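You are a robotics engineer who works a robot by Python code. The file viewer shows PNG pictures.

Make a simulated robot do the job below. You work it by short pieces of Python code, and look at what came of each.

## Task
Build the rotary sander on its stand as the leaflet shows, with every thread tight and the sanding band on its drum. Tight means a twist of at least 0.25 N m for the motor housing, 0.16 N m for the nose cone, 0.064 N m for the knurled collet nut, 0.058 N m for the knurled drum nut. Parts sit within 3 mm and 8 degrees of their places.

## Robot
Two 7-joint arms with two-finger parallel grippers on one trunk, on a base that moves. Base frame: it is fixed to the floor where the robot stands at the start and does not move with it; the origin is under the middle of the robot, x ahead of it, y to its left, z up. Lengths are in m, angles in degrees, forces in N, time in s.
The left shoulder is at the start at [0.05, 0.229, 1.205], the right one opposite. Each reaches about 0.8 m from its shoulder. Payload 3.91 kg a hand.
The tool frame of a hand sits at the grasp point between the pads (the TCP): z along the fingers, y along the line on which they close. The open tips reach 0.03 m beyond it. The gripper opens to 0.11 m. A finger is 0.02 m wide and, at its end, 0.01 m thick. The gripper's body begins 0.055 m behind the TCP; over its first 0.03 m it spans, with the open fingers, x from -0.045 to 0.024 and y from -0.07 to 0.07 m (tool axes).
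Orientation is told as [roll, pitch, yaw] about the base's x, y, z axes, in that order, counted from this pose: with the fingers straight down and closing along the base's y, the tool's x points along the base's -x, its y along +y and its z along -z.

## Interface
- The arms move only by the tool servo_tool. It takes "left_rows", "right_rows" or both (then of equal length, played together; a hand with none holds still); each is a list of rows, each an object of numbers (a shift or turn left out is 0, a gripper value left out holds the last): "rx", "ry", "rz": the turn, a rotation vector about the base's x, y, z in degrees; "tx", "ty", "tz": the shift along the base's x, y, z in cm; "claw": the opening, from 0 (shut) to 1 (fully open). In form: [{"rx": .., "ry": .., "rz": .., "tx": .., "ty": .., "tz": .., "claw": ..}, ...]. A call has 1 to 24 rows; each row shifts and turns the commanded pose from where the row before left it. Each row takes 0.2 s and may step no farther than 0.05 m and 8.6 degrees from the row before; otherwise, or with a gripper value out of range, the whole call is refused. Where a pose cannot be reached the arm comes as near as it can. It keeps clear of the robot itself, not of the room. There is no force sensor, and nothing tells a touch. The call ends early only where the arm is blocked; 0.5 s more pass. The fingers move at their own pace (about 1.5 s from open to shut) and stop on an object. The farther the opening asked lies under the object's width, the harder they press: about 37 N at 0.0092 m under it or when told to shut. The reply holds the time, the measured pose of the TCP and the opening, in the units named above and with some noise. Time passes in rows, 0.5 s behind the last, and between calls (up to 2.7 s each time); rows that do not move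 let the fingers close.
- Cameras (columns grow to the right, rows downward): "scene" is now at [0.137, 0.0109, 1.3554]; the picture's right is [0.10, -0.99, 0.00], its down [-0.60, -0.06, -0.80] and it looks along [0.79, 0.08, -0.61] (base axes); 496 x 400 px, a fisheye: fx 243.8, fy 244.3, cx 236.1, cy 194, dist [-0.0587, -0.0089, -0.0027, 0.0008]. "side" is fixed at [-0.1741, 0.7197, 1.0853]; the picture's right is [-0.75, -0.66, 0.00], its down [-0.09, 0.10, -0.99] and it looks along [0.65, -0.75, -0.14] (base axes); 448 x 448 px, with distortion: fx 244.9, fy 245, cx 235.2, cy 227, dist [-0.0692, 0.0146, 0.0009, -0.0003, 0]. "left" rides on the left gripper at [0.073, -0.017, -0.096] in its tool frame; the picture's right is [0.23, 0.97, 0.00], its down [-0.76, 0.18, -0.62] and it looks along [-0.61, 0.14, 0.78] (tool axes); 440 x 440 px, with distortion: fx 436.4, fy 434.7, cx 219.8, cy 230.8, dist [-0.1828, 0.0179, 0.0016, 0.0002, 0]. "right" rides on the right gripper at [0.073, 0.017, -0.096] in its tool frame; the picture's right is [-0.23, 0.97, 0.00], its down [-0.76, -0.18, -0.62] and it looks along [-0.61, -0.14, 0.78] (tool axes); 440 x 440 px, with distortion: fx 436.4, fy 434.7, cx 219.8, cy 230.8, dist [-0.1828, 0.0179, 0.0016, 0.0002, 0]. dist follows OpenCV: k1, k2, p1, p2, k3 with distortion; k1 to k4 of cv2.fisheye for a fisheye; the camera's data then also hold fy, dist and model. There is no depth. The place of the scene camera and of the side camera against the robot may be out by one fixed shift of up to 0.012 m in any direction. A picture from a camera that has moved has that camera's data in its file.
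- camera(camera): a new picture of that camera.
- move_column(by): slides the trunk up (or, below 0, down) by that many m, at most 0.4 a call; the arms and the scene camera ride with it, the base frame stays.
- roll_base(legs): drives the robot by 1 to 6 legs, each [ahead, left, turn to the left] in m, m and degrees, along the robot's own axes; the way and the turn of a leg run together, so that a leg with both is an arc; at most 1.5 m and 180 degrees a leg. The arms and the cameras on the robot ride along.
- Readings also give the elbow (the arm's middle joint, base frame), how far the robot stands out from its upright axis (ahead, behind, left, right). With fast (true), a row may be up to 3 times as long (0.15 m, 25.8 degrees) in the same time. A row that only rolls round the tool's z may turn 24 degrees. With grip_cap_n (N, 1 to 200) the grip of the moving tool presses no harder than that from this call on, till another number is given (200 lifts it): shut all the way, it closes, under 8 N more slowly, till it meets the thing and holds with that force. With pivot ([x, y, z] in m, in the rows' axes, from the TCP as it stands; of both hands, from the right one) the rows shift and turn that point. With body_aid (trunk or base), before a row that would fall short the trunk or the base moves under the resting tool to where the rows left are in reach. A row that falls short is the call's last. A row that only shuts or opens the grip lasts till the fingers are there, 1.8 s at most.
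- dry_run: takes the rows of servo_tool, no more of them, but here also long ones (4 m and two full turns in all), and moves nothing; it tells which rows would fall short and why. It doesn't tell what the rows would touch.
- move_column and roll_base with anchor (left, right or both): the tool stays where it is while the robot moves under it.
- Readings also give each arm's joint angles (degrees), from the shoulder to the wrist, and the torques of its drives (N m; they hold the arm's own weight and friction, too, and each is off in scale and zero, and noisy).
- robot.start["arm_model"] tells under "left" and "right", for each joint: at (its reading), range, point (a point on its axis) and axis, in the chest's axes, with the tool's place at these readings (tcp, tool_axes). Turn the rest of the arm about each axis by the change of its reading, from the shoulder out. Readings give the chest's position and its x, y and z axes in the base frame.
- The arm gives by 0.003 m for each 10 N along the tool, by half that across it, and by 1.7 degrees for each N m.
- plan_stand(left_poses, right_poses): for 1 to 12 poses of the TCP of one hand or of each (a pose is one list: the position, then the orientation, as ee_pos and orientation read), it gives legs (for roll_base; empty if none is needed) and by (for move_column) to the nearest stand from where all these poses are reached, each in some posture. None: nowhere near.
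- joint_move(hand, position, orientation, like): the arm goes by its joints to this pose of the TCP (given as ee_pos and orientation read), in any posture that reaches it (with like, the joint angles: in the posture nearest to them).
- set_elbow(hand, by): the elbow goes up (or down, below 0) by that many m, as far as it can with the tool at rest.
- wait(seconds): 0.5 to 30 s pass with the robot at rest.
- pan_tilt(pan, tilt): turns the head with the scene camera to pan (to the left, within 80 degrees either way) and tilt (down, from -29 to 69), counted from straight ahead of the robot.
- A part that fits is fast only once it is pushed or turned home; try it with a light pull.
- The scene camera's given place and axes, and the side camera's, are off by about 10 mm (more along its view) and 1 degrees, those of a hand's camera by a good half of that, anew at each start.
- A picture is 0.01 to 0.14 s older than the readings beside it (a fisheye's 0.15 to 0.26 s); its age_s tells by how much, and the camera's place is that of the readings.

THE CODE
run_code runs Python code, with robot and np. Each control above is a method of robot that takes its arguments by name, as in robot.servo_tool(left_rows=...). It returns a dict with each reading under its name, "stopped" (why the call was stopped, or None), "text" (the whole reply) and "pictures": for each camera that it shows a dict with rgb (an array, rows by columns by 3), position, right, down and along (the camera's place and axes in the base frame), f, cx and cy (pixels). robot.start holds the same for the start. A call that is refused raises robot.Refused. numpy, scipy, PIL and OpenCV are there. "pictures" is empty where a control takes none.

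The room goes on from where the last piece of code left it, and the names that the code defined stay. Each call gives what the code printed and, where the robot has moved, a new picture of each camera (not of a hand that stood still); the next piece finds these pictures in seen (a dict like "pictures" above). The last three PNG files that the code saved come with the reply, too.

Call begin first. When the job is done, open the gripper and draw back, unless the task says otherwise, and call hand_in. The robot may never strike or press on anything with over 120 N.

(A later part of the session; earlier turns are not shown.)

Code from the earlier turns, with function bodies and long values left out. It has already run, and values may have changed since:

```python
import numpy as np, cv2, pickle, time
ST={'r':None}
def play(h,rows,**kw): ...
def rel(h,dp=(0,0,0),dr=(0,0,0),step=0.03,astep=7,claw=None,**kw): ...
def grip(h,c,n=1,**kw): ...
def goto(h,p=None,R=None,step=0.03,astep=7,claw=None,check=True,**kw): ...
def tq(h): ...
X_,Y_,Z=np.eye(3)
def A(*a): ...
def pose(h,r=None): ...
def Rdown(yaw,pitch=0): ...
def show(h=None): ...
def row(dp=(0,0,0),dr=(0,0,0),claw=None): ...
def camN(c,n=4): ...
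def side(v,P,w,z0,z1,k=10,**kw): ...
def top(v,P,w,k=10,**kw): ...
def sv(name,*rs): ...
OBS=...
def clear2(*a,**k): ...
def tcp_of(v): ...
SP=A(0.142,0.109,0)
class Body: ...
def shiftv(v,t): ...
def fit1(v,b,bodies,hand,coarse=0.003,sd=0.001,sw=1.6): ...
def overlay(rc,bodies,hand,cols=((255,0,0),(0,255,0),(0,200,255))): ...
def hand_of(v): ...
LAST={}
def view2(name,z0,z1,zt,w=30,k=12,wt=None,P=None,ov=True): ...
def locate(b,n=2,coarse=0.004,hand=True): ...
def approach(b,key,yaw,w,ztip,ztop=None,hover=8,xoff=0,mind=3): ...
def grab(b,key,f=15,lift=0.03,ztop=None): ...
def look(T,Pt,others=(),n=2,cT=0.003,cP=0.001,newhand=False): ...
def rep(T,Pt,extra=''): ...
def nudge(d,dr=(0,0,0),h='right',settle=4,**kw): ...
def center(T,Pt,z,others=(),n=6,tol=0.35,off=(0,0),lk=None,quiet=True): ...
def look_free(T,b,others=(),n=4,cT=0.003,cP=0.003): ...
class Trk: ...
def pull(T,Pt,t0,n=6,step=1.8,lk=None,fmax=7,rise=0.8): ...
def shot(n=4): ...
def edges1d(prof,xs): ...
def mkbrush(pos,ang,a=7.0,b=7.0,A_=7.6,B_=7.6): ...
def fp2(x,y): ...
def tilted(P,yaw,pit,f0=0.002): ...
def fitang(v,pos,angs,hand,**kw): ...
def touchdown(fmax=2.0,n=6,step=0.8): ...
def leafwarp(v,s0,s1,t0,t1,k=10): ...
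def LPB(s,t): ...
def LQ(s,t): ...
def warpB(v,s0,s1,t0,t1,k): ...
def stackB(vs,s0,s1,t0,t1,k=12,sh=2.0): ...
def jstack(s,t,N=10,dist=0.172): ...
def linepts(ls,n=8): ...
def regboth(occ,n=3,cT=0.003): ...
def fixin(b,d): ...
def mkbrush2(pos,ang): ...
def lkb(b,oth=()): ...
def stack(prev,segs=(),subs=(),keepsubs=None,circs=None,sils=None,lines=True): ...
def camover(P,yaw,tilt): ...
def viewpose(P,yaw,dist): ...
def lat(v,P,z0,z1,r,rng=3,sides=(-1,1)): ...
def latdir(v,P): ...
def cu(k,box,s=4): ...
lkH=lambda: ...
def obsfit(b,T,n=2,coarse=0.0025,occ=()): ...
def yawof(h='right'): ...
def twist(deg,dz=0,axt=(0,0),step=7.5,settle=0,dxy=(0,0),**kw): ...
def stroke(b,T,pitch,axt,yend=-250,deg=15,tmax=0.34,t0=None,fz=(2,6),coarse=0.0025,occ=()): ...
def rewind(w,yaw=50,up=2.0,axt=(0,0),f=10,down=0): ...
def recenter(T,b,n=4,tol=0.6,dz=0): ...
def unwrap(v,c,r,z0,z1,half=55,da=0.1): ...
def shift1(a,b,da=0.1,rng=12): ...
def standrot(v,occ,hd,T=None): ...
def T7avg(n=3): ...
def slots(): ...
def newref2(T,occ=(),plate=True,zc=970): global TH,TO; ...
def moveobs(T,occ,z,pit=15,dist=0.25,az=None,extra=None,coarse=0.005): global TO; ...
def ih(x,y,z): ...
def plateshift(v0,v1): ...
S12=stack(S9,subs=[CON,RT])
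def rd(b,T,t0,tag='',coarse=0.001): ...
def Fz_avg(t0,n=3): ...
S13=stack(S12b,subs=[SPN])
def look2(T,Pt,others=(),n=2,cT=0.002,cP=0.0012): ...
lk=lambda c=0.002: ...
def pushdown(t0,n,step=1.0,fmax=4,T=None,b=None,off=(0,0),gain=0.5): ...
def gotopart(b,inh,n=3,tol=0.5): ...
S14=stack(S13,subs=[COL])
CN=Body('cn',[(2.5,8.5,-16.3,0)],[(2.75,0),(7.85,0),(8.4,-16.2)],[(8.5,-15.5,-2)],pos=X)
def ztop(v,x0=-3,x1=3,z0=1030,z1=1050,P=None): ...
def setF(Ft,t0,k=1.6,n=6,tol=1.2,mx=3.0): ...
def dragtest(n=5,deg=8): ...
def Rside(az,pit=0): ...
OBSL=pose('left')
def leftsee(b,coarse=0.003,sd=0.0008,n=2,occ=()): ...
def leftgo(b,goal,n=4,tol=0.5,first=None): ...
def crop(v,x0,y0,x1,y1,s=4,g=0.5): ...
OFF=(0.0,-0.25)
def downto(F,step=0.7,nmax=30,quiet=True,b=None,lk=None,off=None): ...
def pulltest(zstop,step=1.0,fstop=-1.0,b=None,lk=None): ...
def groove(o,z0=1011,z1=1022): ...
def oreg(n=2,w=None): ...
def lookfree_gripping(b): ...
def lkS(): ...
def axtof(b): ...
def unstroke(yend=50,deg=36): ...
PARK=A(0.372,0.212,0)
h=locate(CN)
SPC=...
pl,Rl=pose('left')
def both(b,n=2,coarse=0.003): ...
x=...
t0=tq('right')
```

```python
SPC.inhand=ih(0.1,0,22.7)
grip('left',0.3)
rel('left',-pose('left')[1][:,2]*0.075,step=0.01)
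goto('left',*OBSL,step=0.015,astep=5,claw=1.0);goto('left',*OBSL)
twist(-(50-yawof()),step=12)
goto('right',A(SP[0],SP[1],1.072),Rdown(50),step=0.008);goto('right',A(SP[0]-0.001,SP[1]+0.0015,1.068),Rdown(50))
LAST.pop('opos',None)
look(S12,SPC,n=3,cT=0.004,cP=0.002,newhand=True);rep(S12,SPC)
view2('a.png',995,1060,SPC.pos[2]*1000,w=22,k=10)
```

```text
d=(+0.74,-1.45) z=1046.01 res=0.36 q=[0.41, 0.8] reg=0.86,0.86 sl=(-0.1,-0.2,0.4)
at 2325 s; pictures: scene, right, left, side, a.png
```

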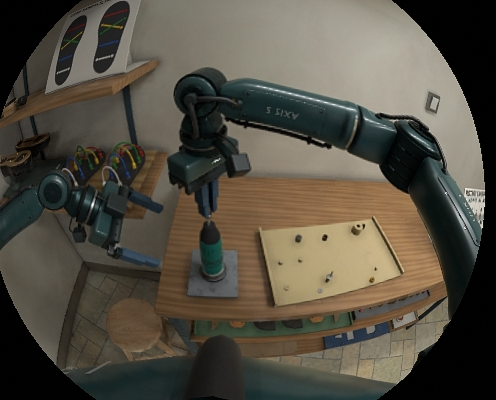

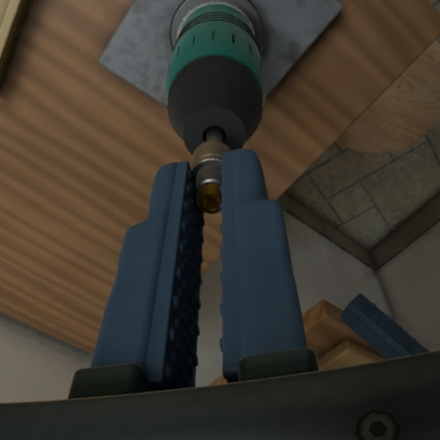

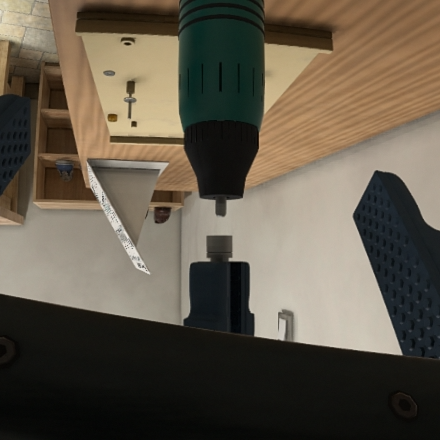

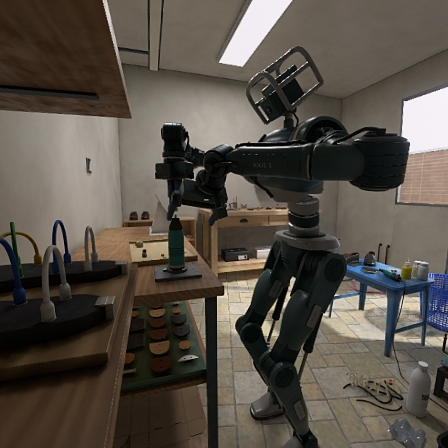

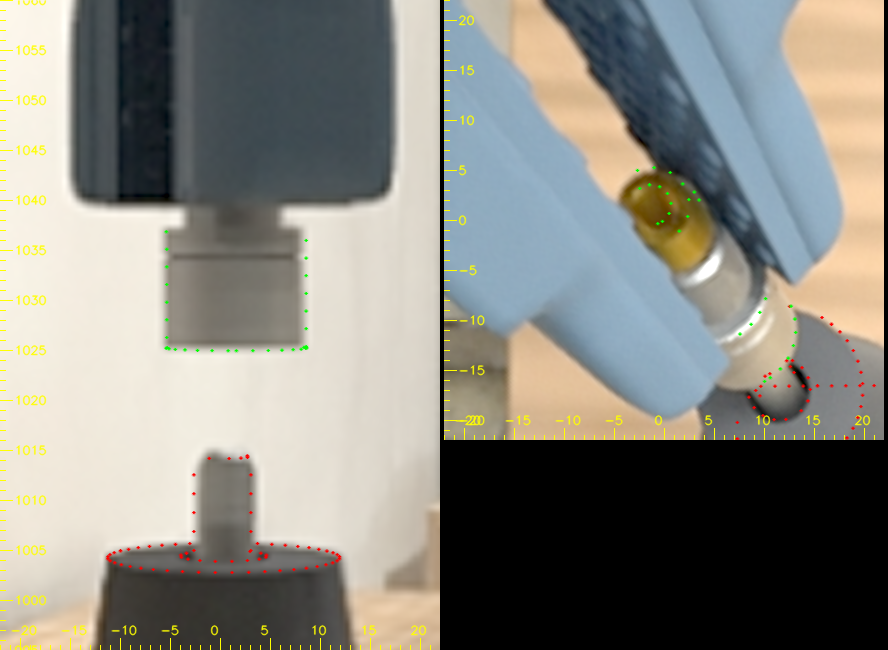

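```python
SPC.circs=np.array([(7.0,-9.14),(7.0,-20.77)]);SPC.sils=np.array([(4.955,-8.3,-0.7),(6.95,-20.6,-10)])
look(S12,SPC,n=3,cT=0.002,cP=0.001,newhand=True);rep(S12,SPC)
center(S12,SPC,1038.5,off=OFF,tol=0.45)
nudge(-Z*0.001);t0=tq('right')
def lkP(): look(S12,SPC,n=1,cT=0.002,cP=0.001)
lkP();downto(9,0.8,b=SPC,lk=lkP,quiet=False)
print(groove(oreg(),1011,1017.5))
view2('a.png',995,1045,SPC.pos[2]*1000,w=22,k=10)
```

```text
d=(+0.85,-1.37) z=1046.00 res=0.28 q=[0.7, 0.83] reg=0.85,0.86 sl=(0.1,0.1,-0.0) 
d=(-0.33,-0.07) z=1038.74 res=0.1 q=[0.78, 0.61] reg=0.81,0.87 sl=(-0.1,0.2,-0.7) centred in 5
d=(-0.03,-0.98) z=1036.52 res=0.11 q=[0.78, 0.57] reg=0.8,0.88 sl=(-0.3,0.6,-1.4) F=[-1.4  0.4 -0.5]
d=(-0.03,-0.94) z=1036.51 res=0.09 q=[0.78, 0.6] reg=0.8,0.88 sl=(-0.3,0.6,-1.5) F=[-0.7  0.6 -0.5]
d=(-0.06,+0.03) z=1035.47 res=0.08 q=[0.76, 0.56] reg=0.82,0.89 sl=(-0.2,0.3,-0.9) F=[-1.2  0.8 -0.4]
d=(+0.66,-0.00) z=1035.41 res=0.07 q=[0.78, 0.49] reg=0.82,0.88 sl=(-0.1,0.3,-0.8) F=[-0.2  0.3 -0.3]
d=(+0.62,-0.02) z=1035.45 res=0.09 q=[0.77, 0.5] reg=0.81,0.88 sl=(-0.1,0.3,-0.8) F=[-1.5  1.2 -0.4]
d=(+0.88,+0.16) z=1033.94 res=0.0 q=[0.8, 0.5] reg=0.83,0.88 sl=(-0.1,0.2,-0.8) F=[-0.9  0.8 -0.3]
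d=(+0.42,+0.06) z=1032.45 res=0.11 q=[0.78, 0.56] reg=0.81,0.89 sl=(-0.2,0.4,-1.0) F=[-1.6  0.6 -0.3]
d=(-0.80,+0.08) z=1031.43 res=0.04 q=[0.73, 0.59] reg=0.8,0.89 sl=(-0.1,0.3,-0.9) F=[-1.5  1.  -0.6]
d=(+0.24,+0.09) z=1031.33 res=0.03 q=[0.84, 0.59] reg=0.78,0.88 sl=(-0.2,0.5,-1.1) F=[ 0.   0.4 -0.2]
d=(-0.59,+0.21) z=1030.22 res=0.03 q=[0.79, 0.59] reg=0.79,0.89 sl=(-0.3,0.5,-1.4) F=[-1.8  0.9 -0.3]
d=(-0.42,+0.34) z=1029.12 res=0.07 q=[0.61, 0.56] reg=0.8,0.9 sl=(-0.2,0.4,-1.0) F=[-0.8  0.7 -0.6]
d=(-0.39,-0.65) z=1028.94 res=0.03 q=[0.74, 0.56] reg=0.76,0.9 sl=(-0.3,0.5,-1.3) F=[-0.3  0.6 -0.7]
d=(-0.56,-0.52) z=1028.13 res=0.26 q=[0.44, 0.55] reg=0.75,0.93 sl=(-0.3,0.8,-0.8) F=[-1.   0.3 -0.5]
d=(+0.68,+0.34) z=1026.54 res=0.1 q=[0.5, 0.56] reg=0.77,0.95 sl=(-0.2,0.3,-1.1) F=[-0.5  0.8 -0.5]
d=(+0.44,-0.25) z=1026.35 res=0.1 q=[0.52, 0.63] reg=0.75,0.94 sl=(-0.2,0.4,-1.2) F=[-0.3  0.9  1.9]
d=(-0.07,-0.51) z=1026.69 res=0.1 q=[0.47, 0.53] reg=0.75,0.94 sl=(-0.1,0.3,-1.0) F=[-0.8  0.6  4.8]
d=(-0.35,+0.44) z=1026.80 res=0.44 q=[0.47, 0.5] reg=0.77,0.94 sl=(-0.4,0.7,-1.2) F=[-0.6  0.8  4.8]
d=(+0.11,-0.11) z=1026.62 res=0.07 q=[0.52, 0.52] reg=0.75,0.95 sl=(-0.3,0.4,-1.3) F=[-1.4  0.6  6.6]
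d=(-0.39,+0.05) z=1026.85 res=0.41 q=[0.46, 0.52] reg=0.76,0.95 sl=(-0.4,0.7,-1.1) F=[-0.5  0.7  7.2]
d=(-0.20,-0.97) z=1027.92 res=0.12 q=[0.39, 0.64] reg=0.72,0.95 sl=(-0.4,0.7,-0.4) F=[-1.4  0.8  9.8]
d=(-0.20,-0.97) z=1027.92 res=0.12 q=[0.39, 0.64] reg=0.72,0.95 sl=(-0.4,0.7,-0.4) F=[-1.4  0.8  9.8]
1014.45
at 2360 s; pictures: scene, right, side, a.png
```

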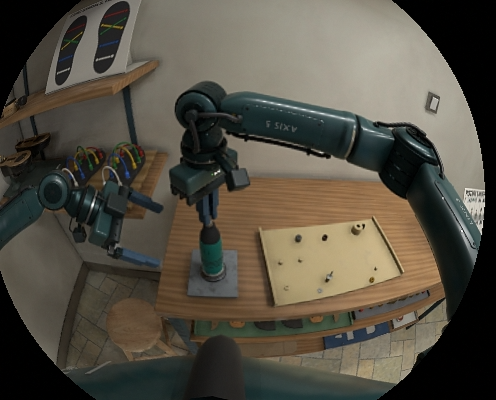

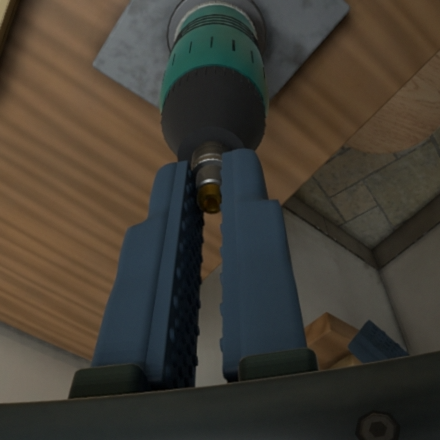

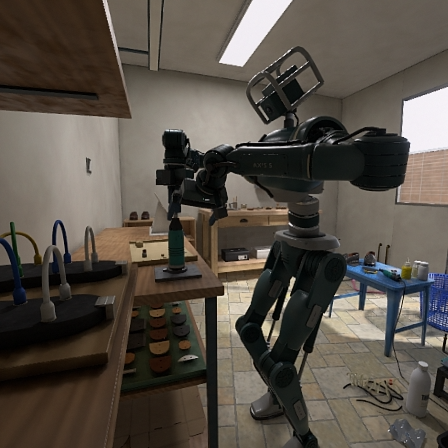

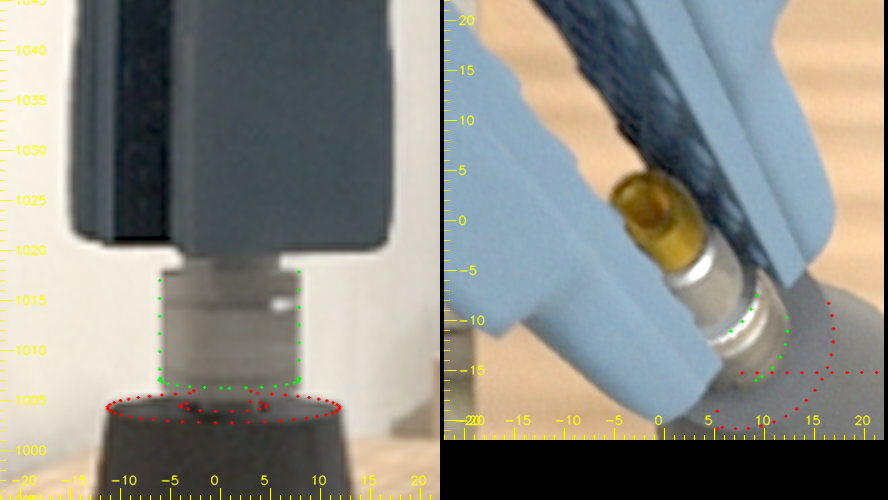

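```python
for i in range(14):
    nudge(Z*0.001);f=Fz_avg(t0,2);g=groove(oreg(),1011,1019.5);print(np.round(f,1),g,pose('right')[0][2])
    if g>1016.8 or f[2]<-4: break
```

```text
[-0.4  0.6  7.9] 1014.3 1.051
[-1.3  0.7  5. ] 1014.45 1.051
[-0.9  1.   3.3] 1014.4 1.051
[-1.8  1.   2. ] 1014.3 1.0499
[-0.   0.4 -0.1] 1014.65 1.0499
[-0.7  0.7 -2. ] 1015.0 1.0503
[-0.8  0.7 -1.8] 1015.4 1.0512
[-0.9  0.7 -1.7] 1016.95 1.0521
at 2374 s; pictures: scene, side
```

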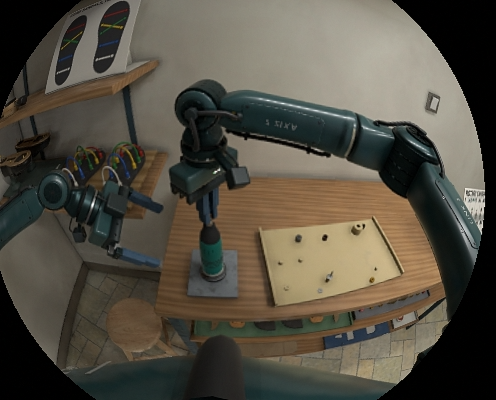

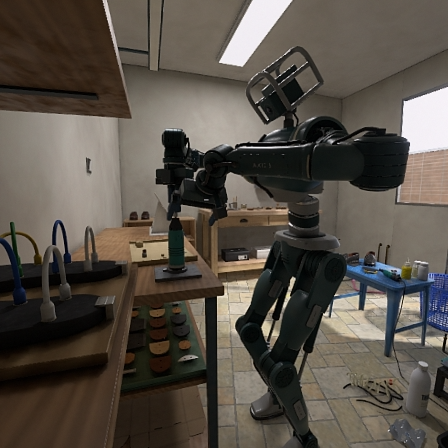

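```python
PARK2=A(0.335,0.235,0)
print(clear2(PARK2+Z*0.872,Rdown(-70),0.026,[]),clear2(A(0.415,0.15,0.872),Rdown(-20),0.026,[]))
fmin=0
for i in range(22):
    nudge(Z*(0.001 if fmin>-3 else 0.0006));f=Fz_avg(t0,1);g=groove(oreg(1),1016,1024);print(np.round(f,1),g,pose('right')[0][2],ST['r']['right_gripper_width'])
    fmin=min(fmin,f[2])
    if f[2]<-13 or (fmin<-4 and f[2]>-1.2): break
sv('a.png',side(oreg(),SP,20,1000,1050,14))
```

```text
(9.1, 'cnut') (18.4, 'peg2')
[-1.1  1.1 -2.1] 1017.55 1.0531 0.0089
[-2.1  1.  -1.5] 1019.65 1.0543 0.0089
[-0.2 -0.1 -8. ] 1020.3 1.055 0.0089
[-1.9  0.9 -0.6] 1022.05 1.057 0.0089
at 2381 s; pictures: scene, right, side, a.png
```

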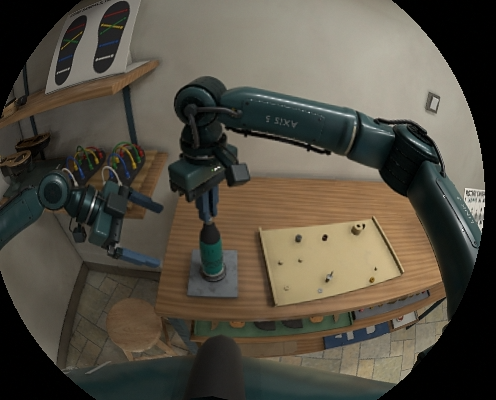

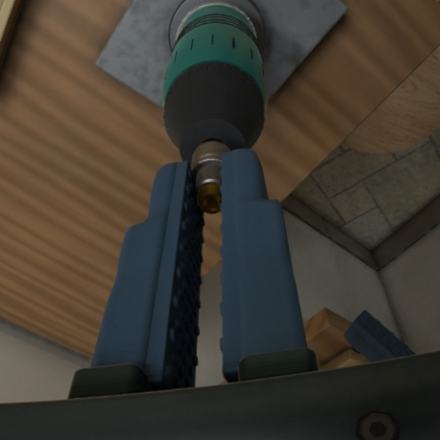

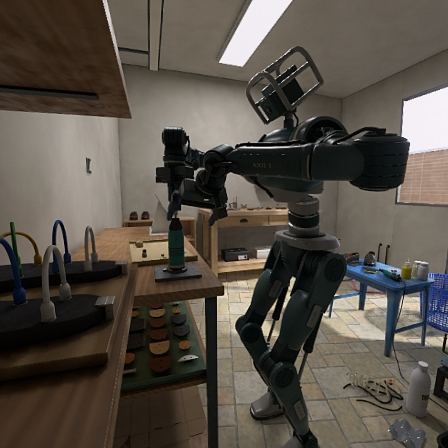

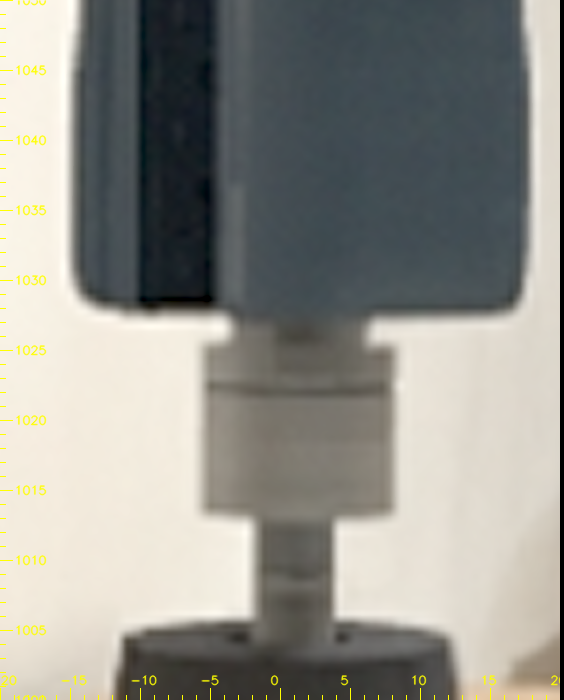

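```python
rel('right',Z*0.012,step=0.003);rel('right',Z*0.02,step=0.01)
PARK2=A(0.417,0.152,0)
goto('right',A(0.25,0.13,1.08),Rdown(20),step=0.02)
goto('right',PARK2+Z*1.0,Rdown(-20),step=0.02)
goto('right',PARK2+Z*0.895,Rdown(-20),step=0.02)
goto('right',PARK2+Z*0.878,Rdown(-20),step=0.005);nudge(-Z*0.001);t0=tq('right')
for i in range(14):
    nudge(-Z*0.0008);f=Fz_avg(t0,1);print(np.round(f,1),pose('right')[0])
    if f[2]>1.2: break
grip('right',0.2)
rel('right',Z*0.022,step=0.005)
SPC.pos=A(PARK2[0],PARK2[1],0.8287+0.0208)
h=locate(SPC);print(SPC.pos,SPC.q);OBS['spn']=[(SPC.pos[0],SPC.pos[1],0.007,0.855)]
sv('a.png',overlay(top(h,SPC.pos,20,12),[SPC],hand_of(h)))
```

```text
[ 0.5 -0.5  0.2] [0.4179 0.152  0.8751]
[ 0.2 -0.2 -0.2] [0.4192 0.1521 0.8742]
[ 0.5  0.3 -0.1] [0.4191 0.1522 0.8743]
[-0.1  0.6 -0.2] [0.4189 0.1518 0.8731]
[1.1 0.5 1.1] [0.4197 0.152  0.8715]
[ 1.  -0.6  2.7] [0.4197 0.152  0.8715]
[0.4206 0.1526 0.8495] 0.46
at 2401 s; pictures: scene, right, side, a.png
```

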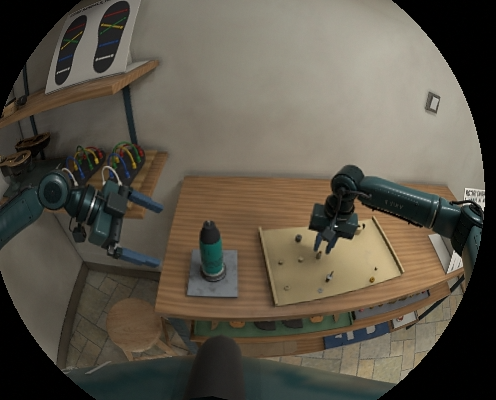

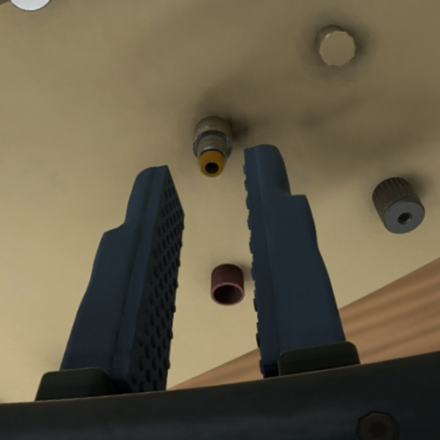

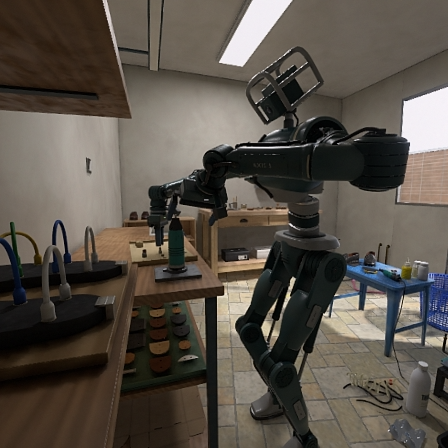

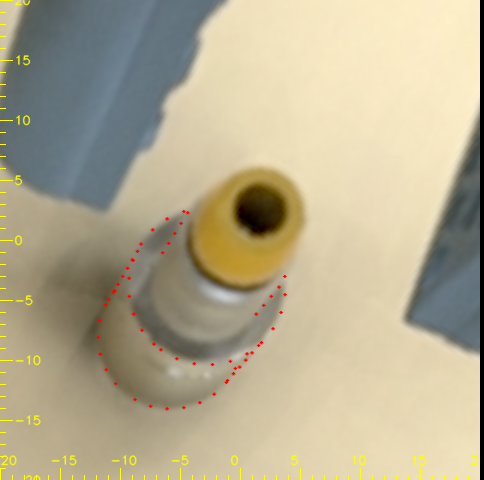

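```python
rel('right',Z*0.06,step=0.02)
goto('right',A(0.27,0.13,1.08),Rdown(20),step=0.025)
goto('right',A(0.140,0.1113,1.07),Rdown(50),step=0.02,claw=0.18)
goto('right',A(0.140,0.1113,1.05),Rdown(50),step=0.008)
RTs=[s for c,s in S12.subs if s.name=='rt'][0];RT=Body('rt',RTs.segs,RTs.circs,RTs.sils,pos=SP+A(0.0002,-0.0001,1.015));print(RT.segs,RT.circs,RT.sils)
gotopart(RT,ih(0,0,22.5))
t0=tq('right')
grip('right',0.0,grip_cap_n=200);print(ST['r']['right_gripper_width'],Fz_avg(t0,2))
sv('a.png',side(oreg(),SP,20,995,1035,14))
for i in range(12):
    nudge(-Z*0.001);f=Fz_avg(t0,1);print(np.round(f,1),pose('right')[0][2])
    if f[2]>12: break
for i in range(16):
    nudge(Z*0.0008);f=Fz_avg(t0,2);print(np.round(f,1),pose('right')[0][2])
    if f[2]<-3 or pose('right')[0][2]>1.041: break
```

```text
[(0, 3.25, -11, 0)] [[ 2.6 -0.6]] [[  2.85 -10.    -1.5 ]]
e [ -0.05   0.43 -13.41]
e [ 1.41 -0.45  0.79]
e [ 0.29 -0.77 -0.27]
0.005 [-1.8942  0.4393 -0.0047]
[-1.3  0.3 -0.1] 1.0379
[-0.6 -0.   1.9] 1.0379
[-0.6  0.3  3.9] 1.0379
[-0.7  0.3  5.5] 1.0379
[-1.6  0.2  6.8] 1.0379
[-1.9  0.3  8.4] 1.038
[-1.8 -0.5  9.8] 1.038
[-0.6 -0.6 11.9] 1.038
[-0.9  0.2 14.9] 1.038
[-0.9 -0.  14.6] 1.0379
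[-1.6  0.4 13. ] 1.0379
[-1.8  0.5 11.7] 1.0381
[-1.9  0.1  9.6] 1.0381
[-2.1 -0.   8. ] 1.0378
[-0.9  0.1  6.9] 1.0378
[-1.6  0.1  5. ] 1.0378
[-1.9  0.2  4.9] 1.0378
[-3.   0.7  3.2] 1.0378
[-4.2  0.9  1.8] 1.0378
[-4.1  0.9  1.9] 1.0378
[-4.4  0.6  0.1] 1.0378
[-1.3  0.1 -2.1] 1.0382
[-1.1  0.  -1.5] 1.0382
[-1.1  0.1 -1.3] 1.0395
[-1.  -0.1 -1.3] 1.0409
at 2451 s; pictures: scene, right, side, a.png
```

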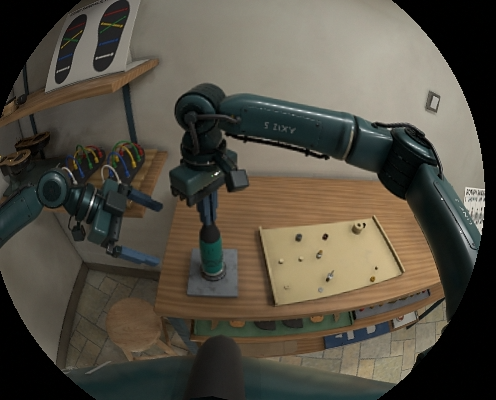

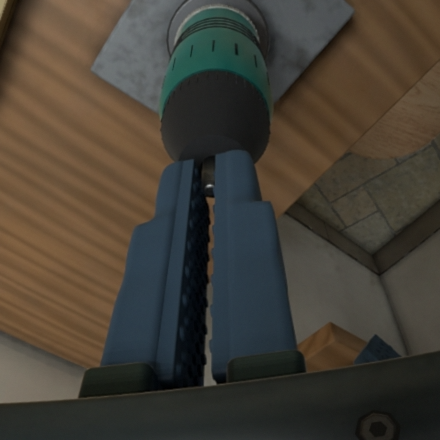

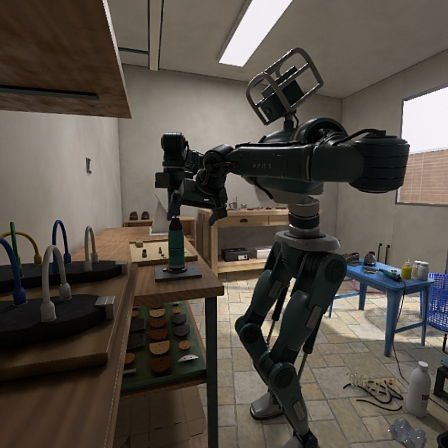

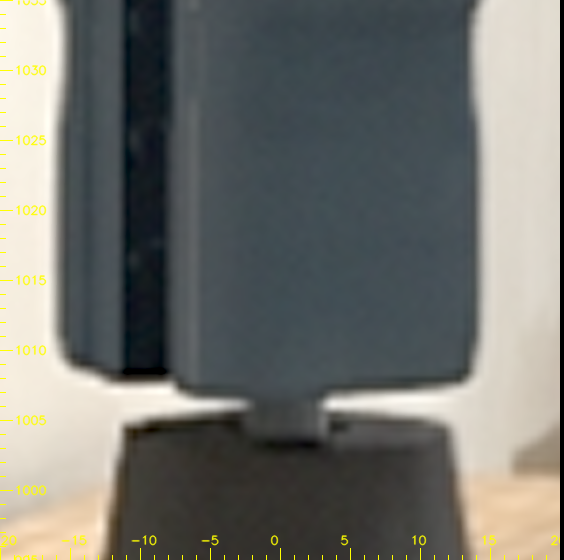

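```python
for i in range(8):
    nudge(-Z*0.0008);f=Fz_avg(t0,1)
    if f[2]>0.3: break
grip('right',0.18);rel('right',Z*0.011,step=0.004);grip('right',0.0,grip_cap_n=20)
nudge(-Z*0.001);t0=tq('right');out=[]
for i in range(24):
    nudge(-Z*0.0018);f=Fz_avg(t0,1);out.append((round(float(f[2]),1),float(pose('right')[0][2])))
    if f[2]>34: break
print(out)
for i in range(12):
    nudge(Z*0.004);f=Fz_avg(t0,1)
    if f[2]<0.6: break
grip('right',0.18)
gotopart(RT,ih(0,0,22.5))
t0=tq('right')
grip('right',0.0,grip_cap_n=200);print(ST['r']['right_gripper_width'],Fz_avg(t0,2))
z0=pose('right')[0][2]
for i in range(8):
    nudge(Z*0.0008);f=Fz_avg(t0,2);print(np.round(f,1),pose('right')[0][2])
    if f[2]<-3 or pose('right')[0][2]>z0+0.0028: break
```

```text
[(-0.1, 1.0458), (2.8, 1.044), (6.6, 1.044), (8.4, 1.0447), (10.9, 1.0447), (14.7, 1.0447), (17.8, 1.0447), (19.3, 1.0447), (22.5, 1.045), (25.6, 1.045), (27.1, 1.045), (32.4, 1.0449), (35.5, 1.0449)]
e [ -1.91  -1.27 -10.81]
e [ 0.57 -0.04 -0.33]
e [ 0.91 -0.07  1.08]
0.0048 [ 0.0226  0.2744 -0.2612]
[ 0.7  0.1 -1.8] 1.0386
[ 0.1  0.1 -1.7] 1.0387
[-1.   1.1 -1.6] 1.0381
[ 0.4  0.3 -1.6] 1.0385
[ 0.9 -0.7 -2.5] 1.0389
[-0.8  0.4 -1.5] 1.0405
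[ 0.1  0.3 -1.6] 1.0414
at 2507 s; pictures: scene, side
```

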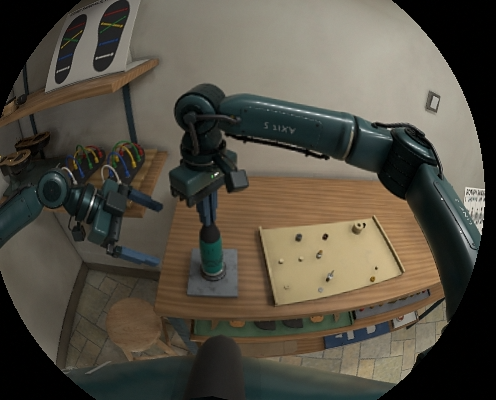

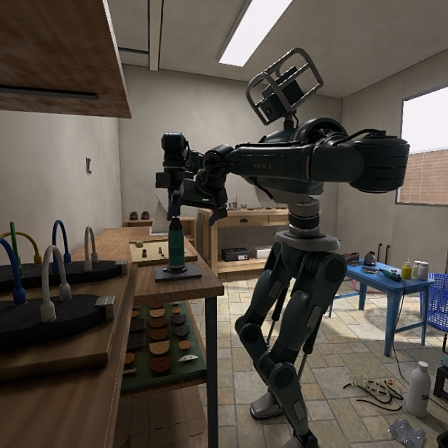

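```python
for i in range(10):
    nudge(-Z*0.0008);f=Fz_avg(t0,1)
    if f[2]>1.0: break
grip('right',0.2);rel('right',Z*0.035,step=0.008)
o=oreg(3);sv('b.png',overlay(side(o,SP,16,995,1025,16),[S12],None))
goto('right',A(0.27,0.13,1.08),Rdown(20),step=0.025)
goto('right',PARK2+Z*0.96,Rdown(-20),step=0.025)
SPT=Body('spt',SPC.segs,[(1.9,5.3),(7.0,-9.14),(7.0,-20.77)],SPC.sils,pos=SPC.pos)
approach(SPT,'spn',-20,22,828.7+20.8-6.8,ztop=856)
grab(SPT,'spn',f=25)
```

```text
hover [ -4.   -2.3 -43.5] 0.4
low [ 0.2 -0.8 -4.8] 0.37
low [ 0.3  0.4 -0.4] 0.31
width 0.0086
in tool [-2.02  0.01 23.97] 0.39
width 0.0086
at 2532 s; pictures: scene, right, side, b.png, pk.png
```

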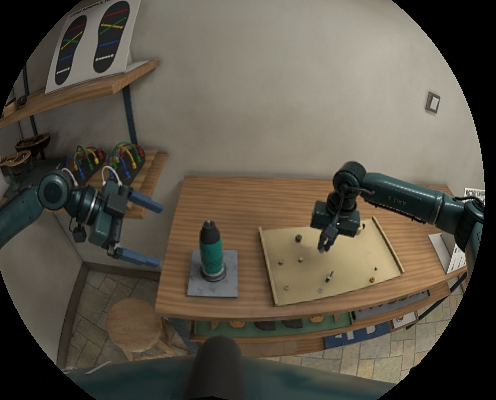

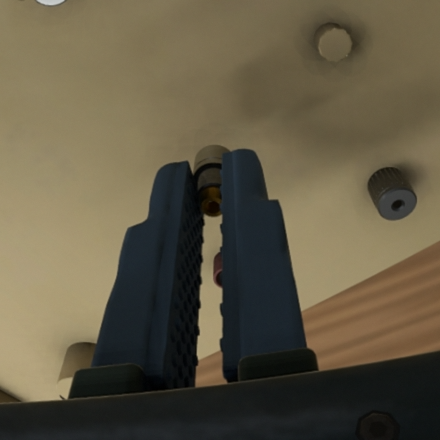

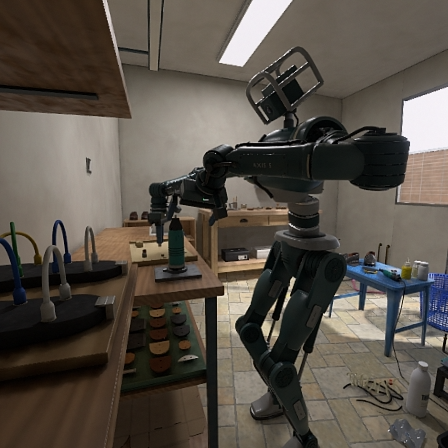

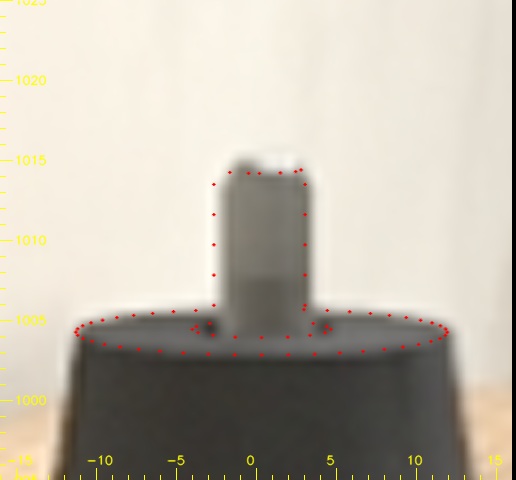

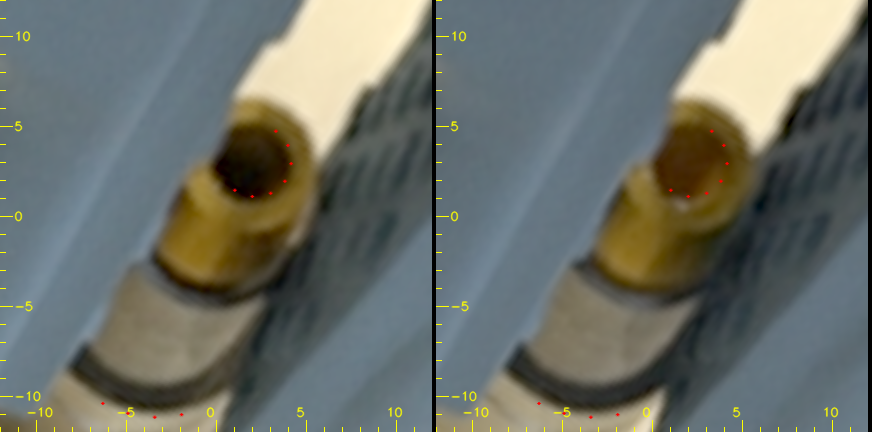

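```python
SPC.inhand=ih(-0.3,0,23.3)
rel('right',Z*0.08,step=0.025)
goto('right',A(0.27,0.13,1.10),Rdown(20),step=0.025)
goto('right',A(0.140,0.1113,1.085),Rdown(50),step=0.02)
goto('right',A(0.140,0.1113,1.066),Rdown(50),step=0.008)
look(S12,SPC,n=3,cT=0.004,cP=0.0025,newhand=True);rep(S12,SPC)
look(S12,SPC,n=3,cT=0.002,cP=0.001,newhand=True);rep(S12,SPC)
view2('a.png',995,1060,SPC.pos[2]*1000,w=22,k=10)
```

```text
d=(-2.46,+2.14) z=1042.76 res=0.09 q=[0.58, 0.69] reg=0.87,0.86 sl=(-1.2,0.9,-0.4) 
d=(-2.50,+2.15) z=1042.74 res=0.07 q=[0.6, 0.67] reg=0.87,0.86 sl=(-0.0,0.0,-0.1)
at 2538 s; pictures: scene, right, side, a.png
```

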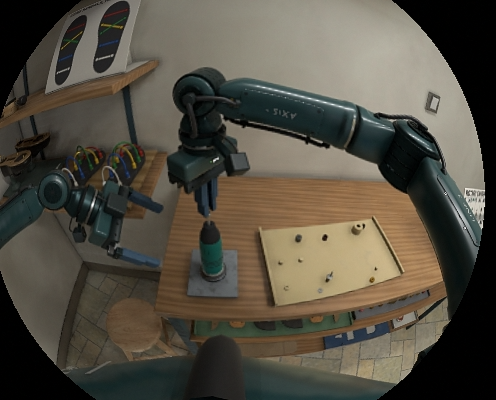

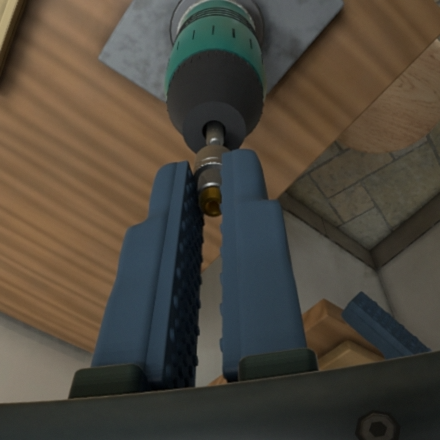

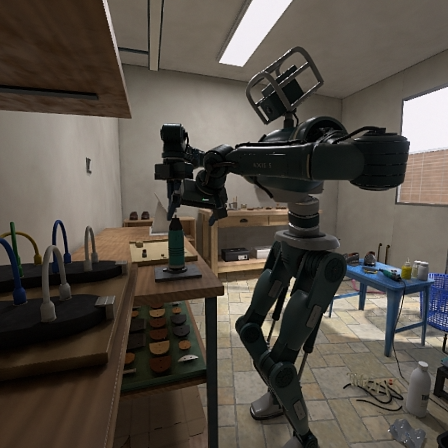

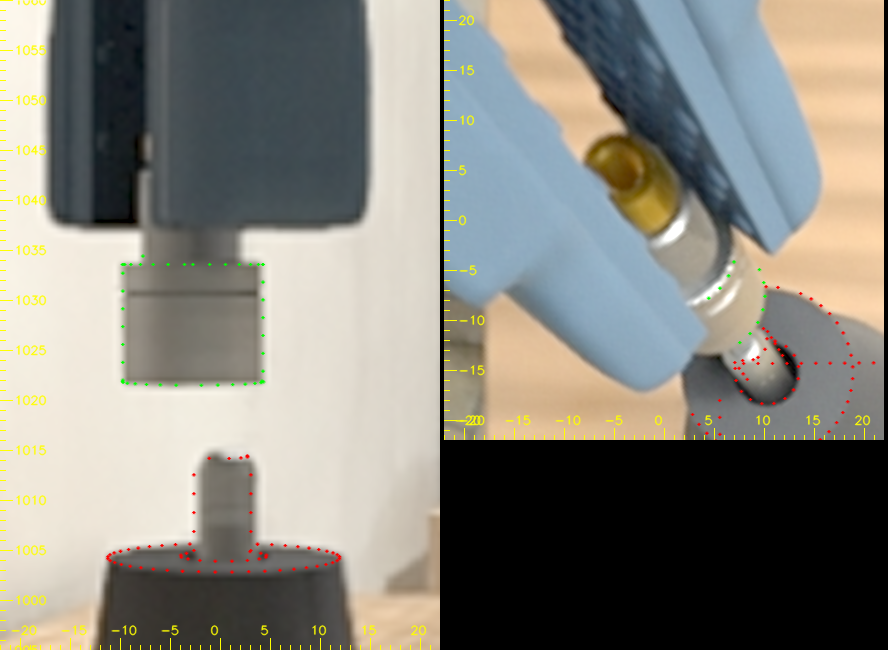

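```python
center(S12,SPC,1038.5,off=(0.1,-0.4),tol=0.45)
nudge(-Z*0.001);t0=tq('right');lkP()
def press_to(F,step=0.5,nmax=30):
    for i in range(nmax):
        nudge(-Z*step/1000);f=Fz_avg(t0,1)
        if f[2]>F: break
    return round(float(f[2]),1)
def lightpull(zlift=1.8):
    out=[]
    for i in range(24):
        nudge(Z*0.0008);f=Fz_avg(t0,2);g=groove(oreg(1),1011,1018.6);out.append((round(float(f[2]),1),g))
        if g>1014.5+zlift or f[2]<-4: break
    print(out[-3:]);return np.mean([x[0] for x in out[-2:]])
downto(0.8,0.7,b=SPC,lk=lkP,off=(0.1,-0.3))
fl=lightpull()
for F in (2.5,5,9):
    if fl<-1.0: break
    print('pressed',press_to(F));fl=lightpull()
print(fl)
```

```text
d=(+0.03,-0.23) z=1037.79 res=0.04 q=[0.7, 0.58] reg=0.81,0.89 sl=(-0.1,0.2,-0.6) centred in 3
d=(-0.34,-0.13) z=1027.67 res=0.36 q=[0.47, 0.55] reg=0.73,0.95 sl=(-0.2,0.6,-0.2) F=[-0.4  0.1  2.5]
[(-1.2, 1015.0), (-1.1, 1015.55), (-1.1, 1017.15)]
-1.1
at 2572 s; pictures: scene, right, side
```

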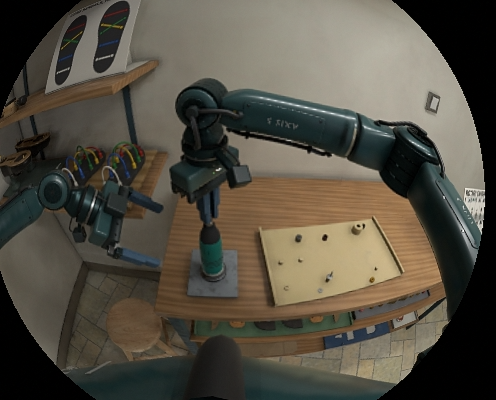

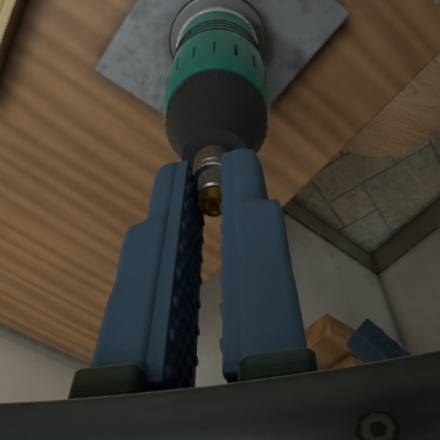

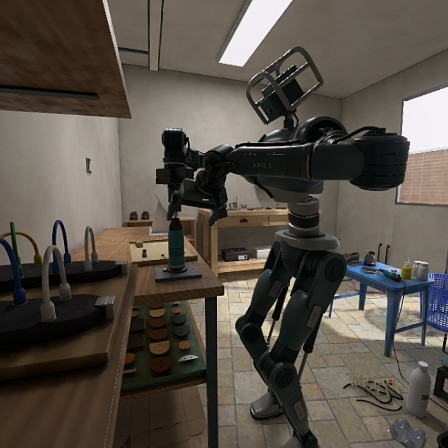

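```python
print('pressed',press_to(9,0.8));print(lightpull())
print(press_to(1.0,0.6))
grip('right',0.2);rel('right',Z*0.012,step=0.004)
print(groove(oreg(3),1011,1018))
COLs=[s for c,s in S14.subs if s.name=='col'][0]
COL=Body('col',COLs.segs,COLs.circs,COLs.sils,pos=SP+A(-0.0002,-0.0002,1.0322))
look_free(S13,COL);print((COL.pos-SP)*1000)
view2('a.png',1000,1045,1032.2,w=18,k=14)
```

```text
pressed 12.1
[(-2.3, 1015.35), (-1.2, 1015.3), (-1.2, 1016.45)]
-1.2
2.4
1014.4
d=(+0.02,-0.42) z=1032.88 res=0.21 q=[0.51, 0.87] reg=0.76,0.95 sl=(0.0,0.0,0.0) 
[   0.0177   -0.416  1032.8759]
at 2619 s; pictures: scene, right, side, a.png
```

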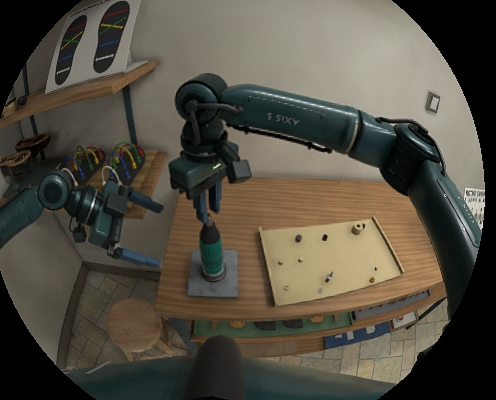

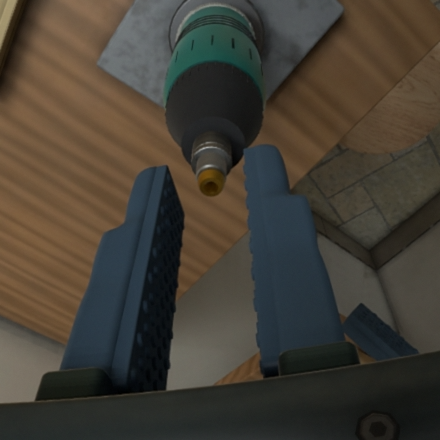

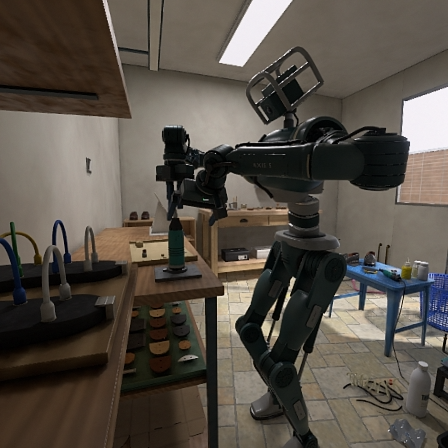

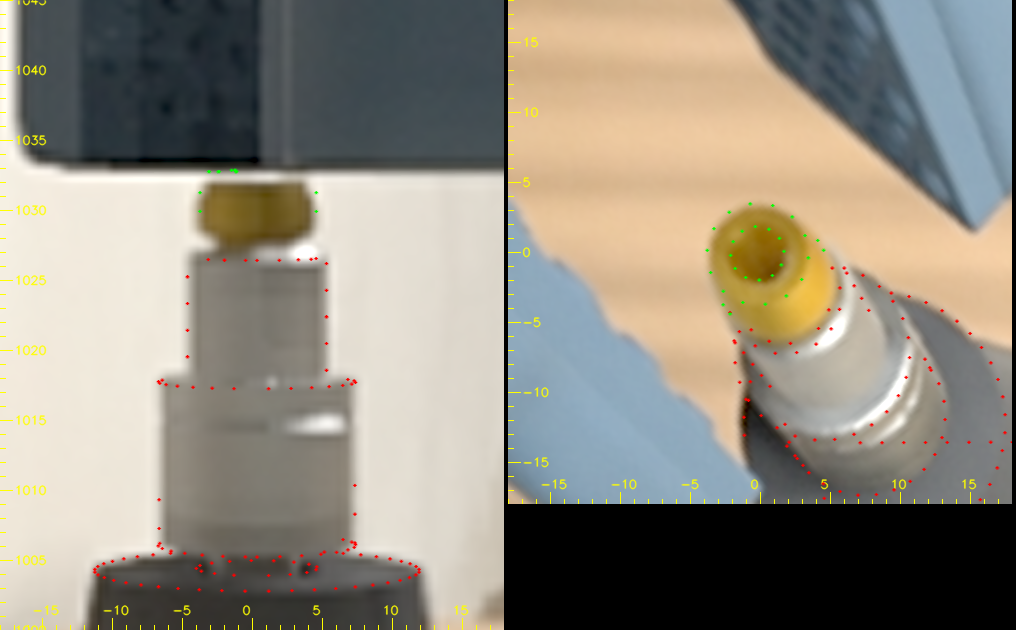

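```python
COL.pos=SP+A(0.0,-0.0004,1.0321)
gotopart(COL,ih(0,0,26.2))
t0=tq('right')
grip('right',0.0,grip_cap_n=20);print(ST['r']['right_gripper_width'],Fz_avg(t0,2))
a=side(oreg(),SP,14,1005,1045,14)
print('pressed',press_to(6,0.7));out=[]
z0=pose('right')[0][2]
for i in range(16):
    nudge(Z*0.001);f=Fz_avg(t0,2);g=groove(oreg(1),1011,1018.6);out.append((round(float(f[2]),1),g,round(float(pose('right')[0][2]-z0)*1000,1)))
    if g>1016 or f[2]<-4 or out[-1][2]>4.5: break
print(out)
sv('a.png',a,side(oreg(),SP,14,1005,1045,14))
```

```text
e [-1.16  2.22 -4.88]
e [-0.7  -0.79  0.32]
e [-0.79 -0.9   0.2 ]
0.0077 [ 0.3525 -0.4982 -0.3392]
pressed 7.0
[(5.3, 1014.6, 0.0), (3.8, 1014.5, -1.0), (2.1, 1014.5, -0.9), (-0.2, 1014.5, -0.9), (0.0, 1014.4, 0.6), (-0.2, 1014.4, 0.5), (-0.2, 1014.4, 0.7), (-0.1, 1014.35, 3.1), (-0.2, 1014.4, 3.9), (-0.1, 1014.4, 4.5), (-0.3, 1014.4, 5.2)]
at 2653 s; pictures: scene, right, side, a.png
```

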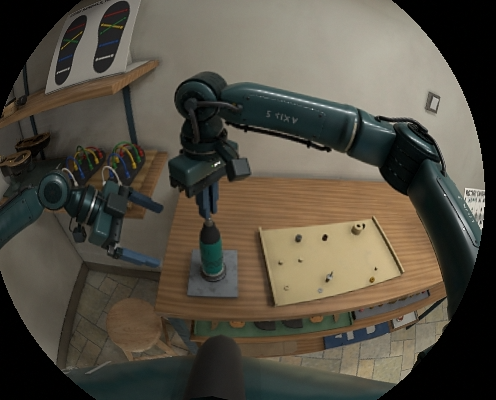

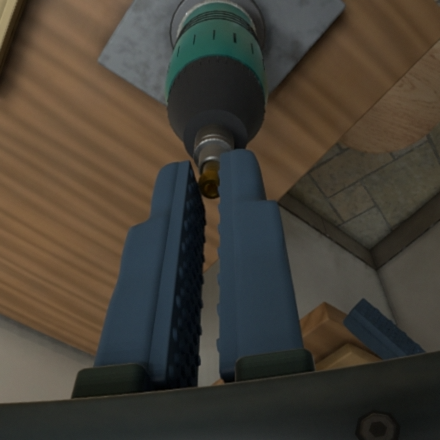

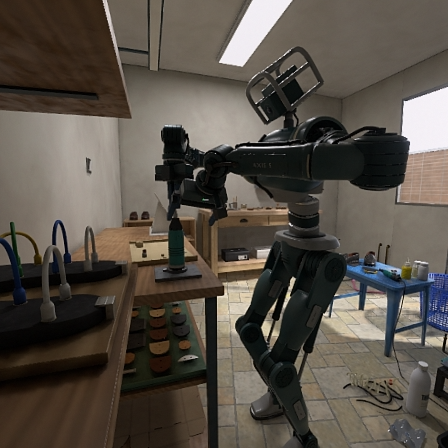

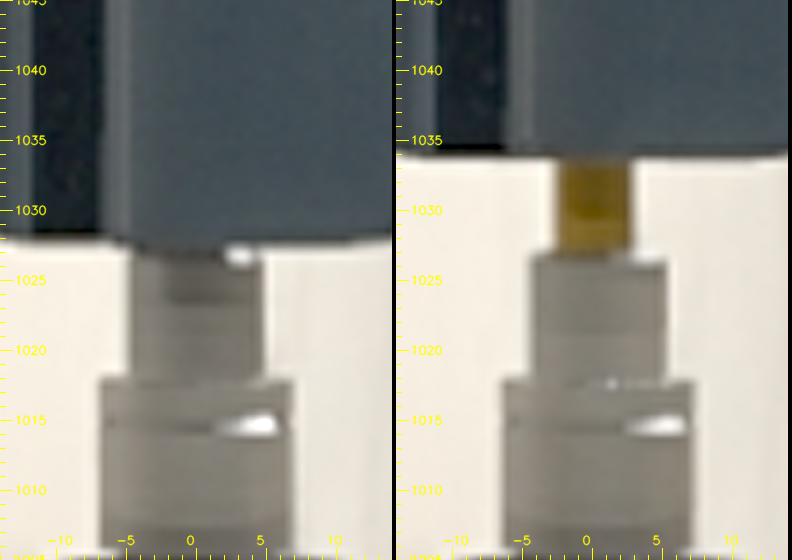

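```python
print(press_to(1.5,0.8))
grip('right',0.18);rel('right',Z*0.008,step=0.004);grip('right',0.0,grip_cap_n=20)
nudge(-Z*0.001);t0=tq('right');print(press_to(8,1.0))
rel('right',Z*0.02,step=0.004);grip('right',0.28)
o=oreg(3);sv('b.png',overlay(side(o,SP,16,1000,1040,16),[S14],None));print(groove(o,1011,1018))
rel('right',Z*0.02,step=0.01)
goto('right',A(0.27,0.15,1.09),Rdown(20),step=0.025)
goto('right',PARK+Z*0.96,Rdown(-20),step=0.025)
CN.pos=A(0.3715,0.2149,0.8455)
approach(CN,'cnut',-20,28,845.5-9.5)
grab(CN,'cnut',f=20)
```

```text
2.1
8.6
1014.45
hover [ -0.6   0.6 -38.2] 0.42
low [-0.8 -1.1 -2.1] 0.54
low [-0.4 -0.4 -0.9] 0.53
low [ 0.  -0.4  0.1] 0.54
width 0.0161
in tool [-0.17  0.1  20.36] 0.57
width 0.0161
at 2691 s; pictures: scene, right, side, b.png, pk.png
```

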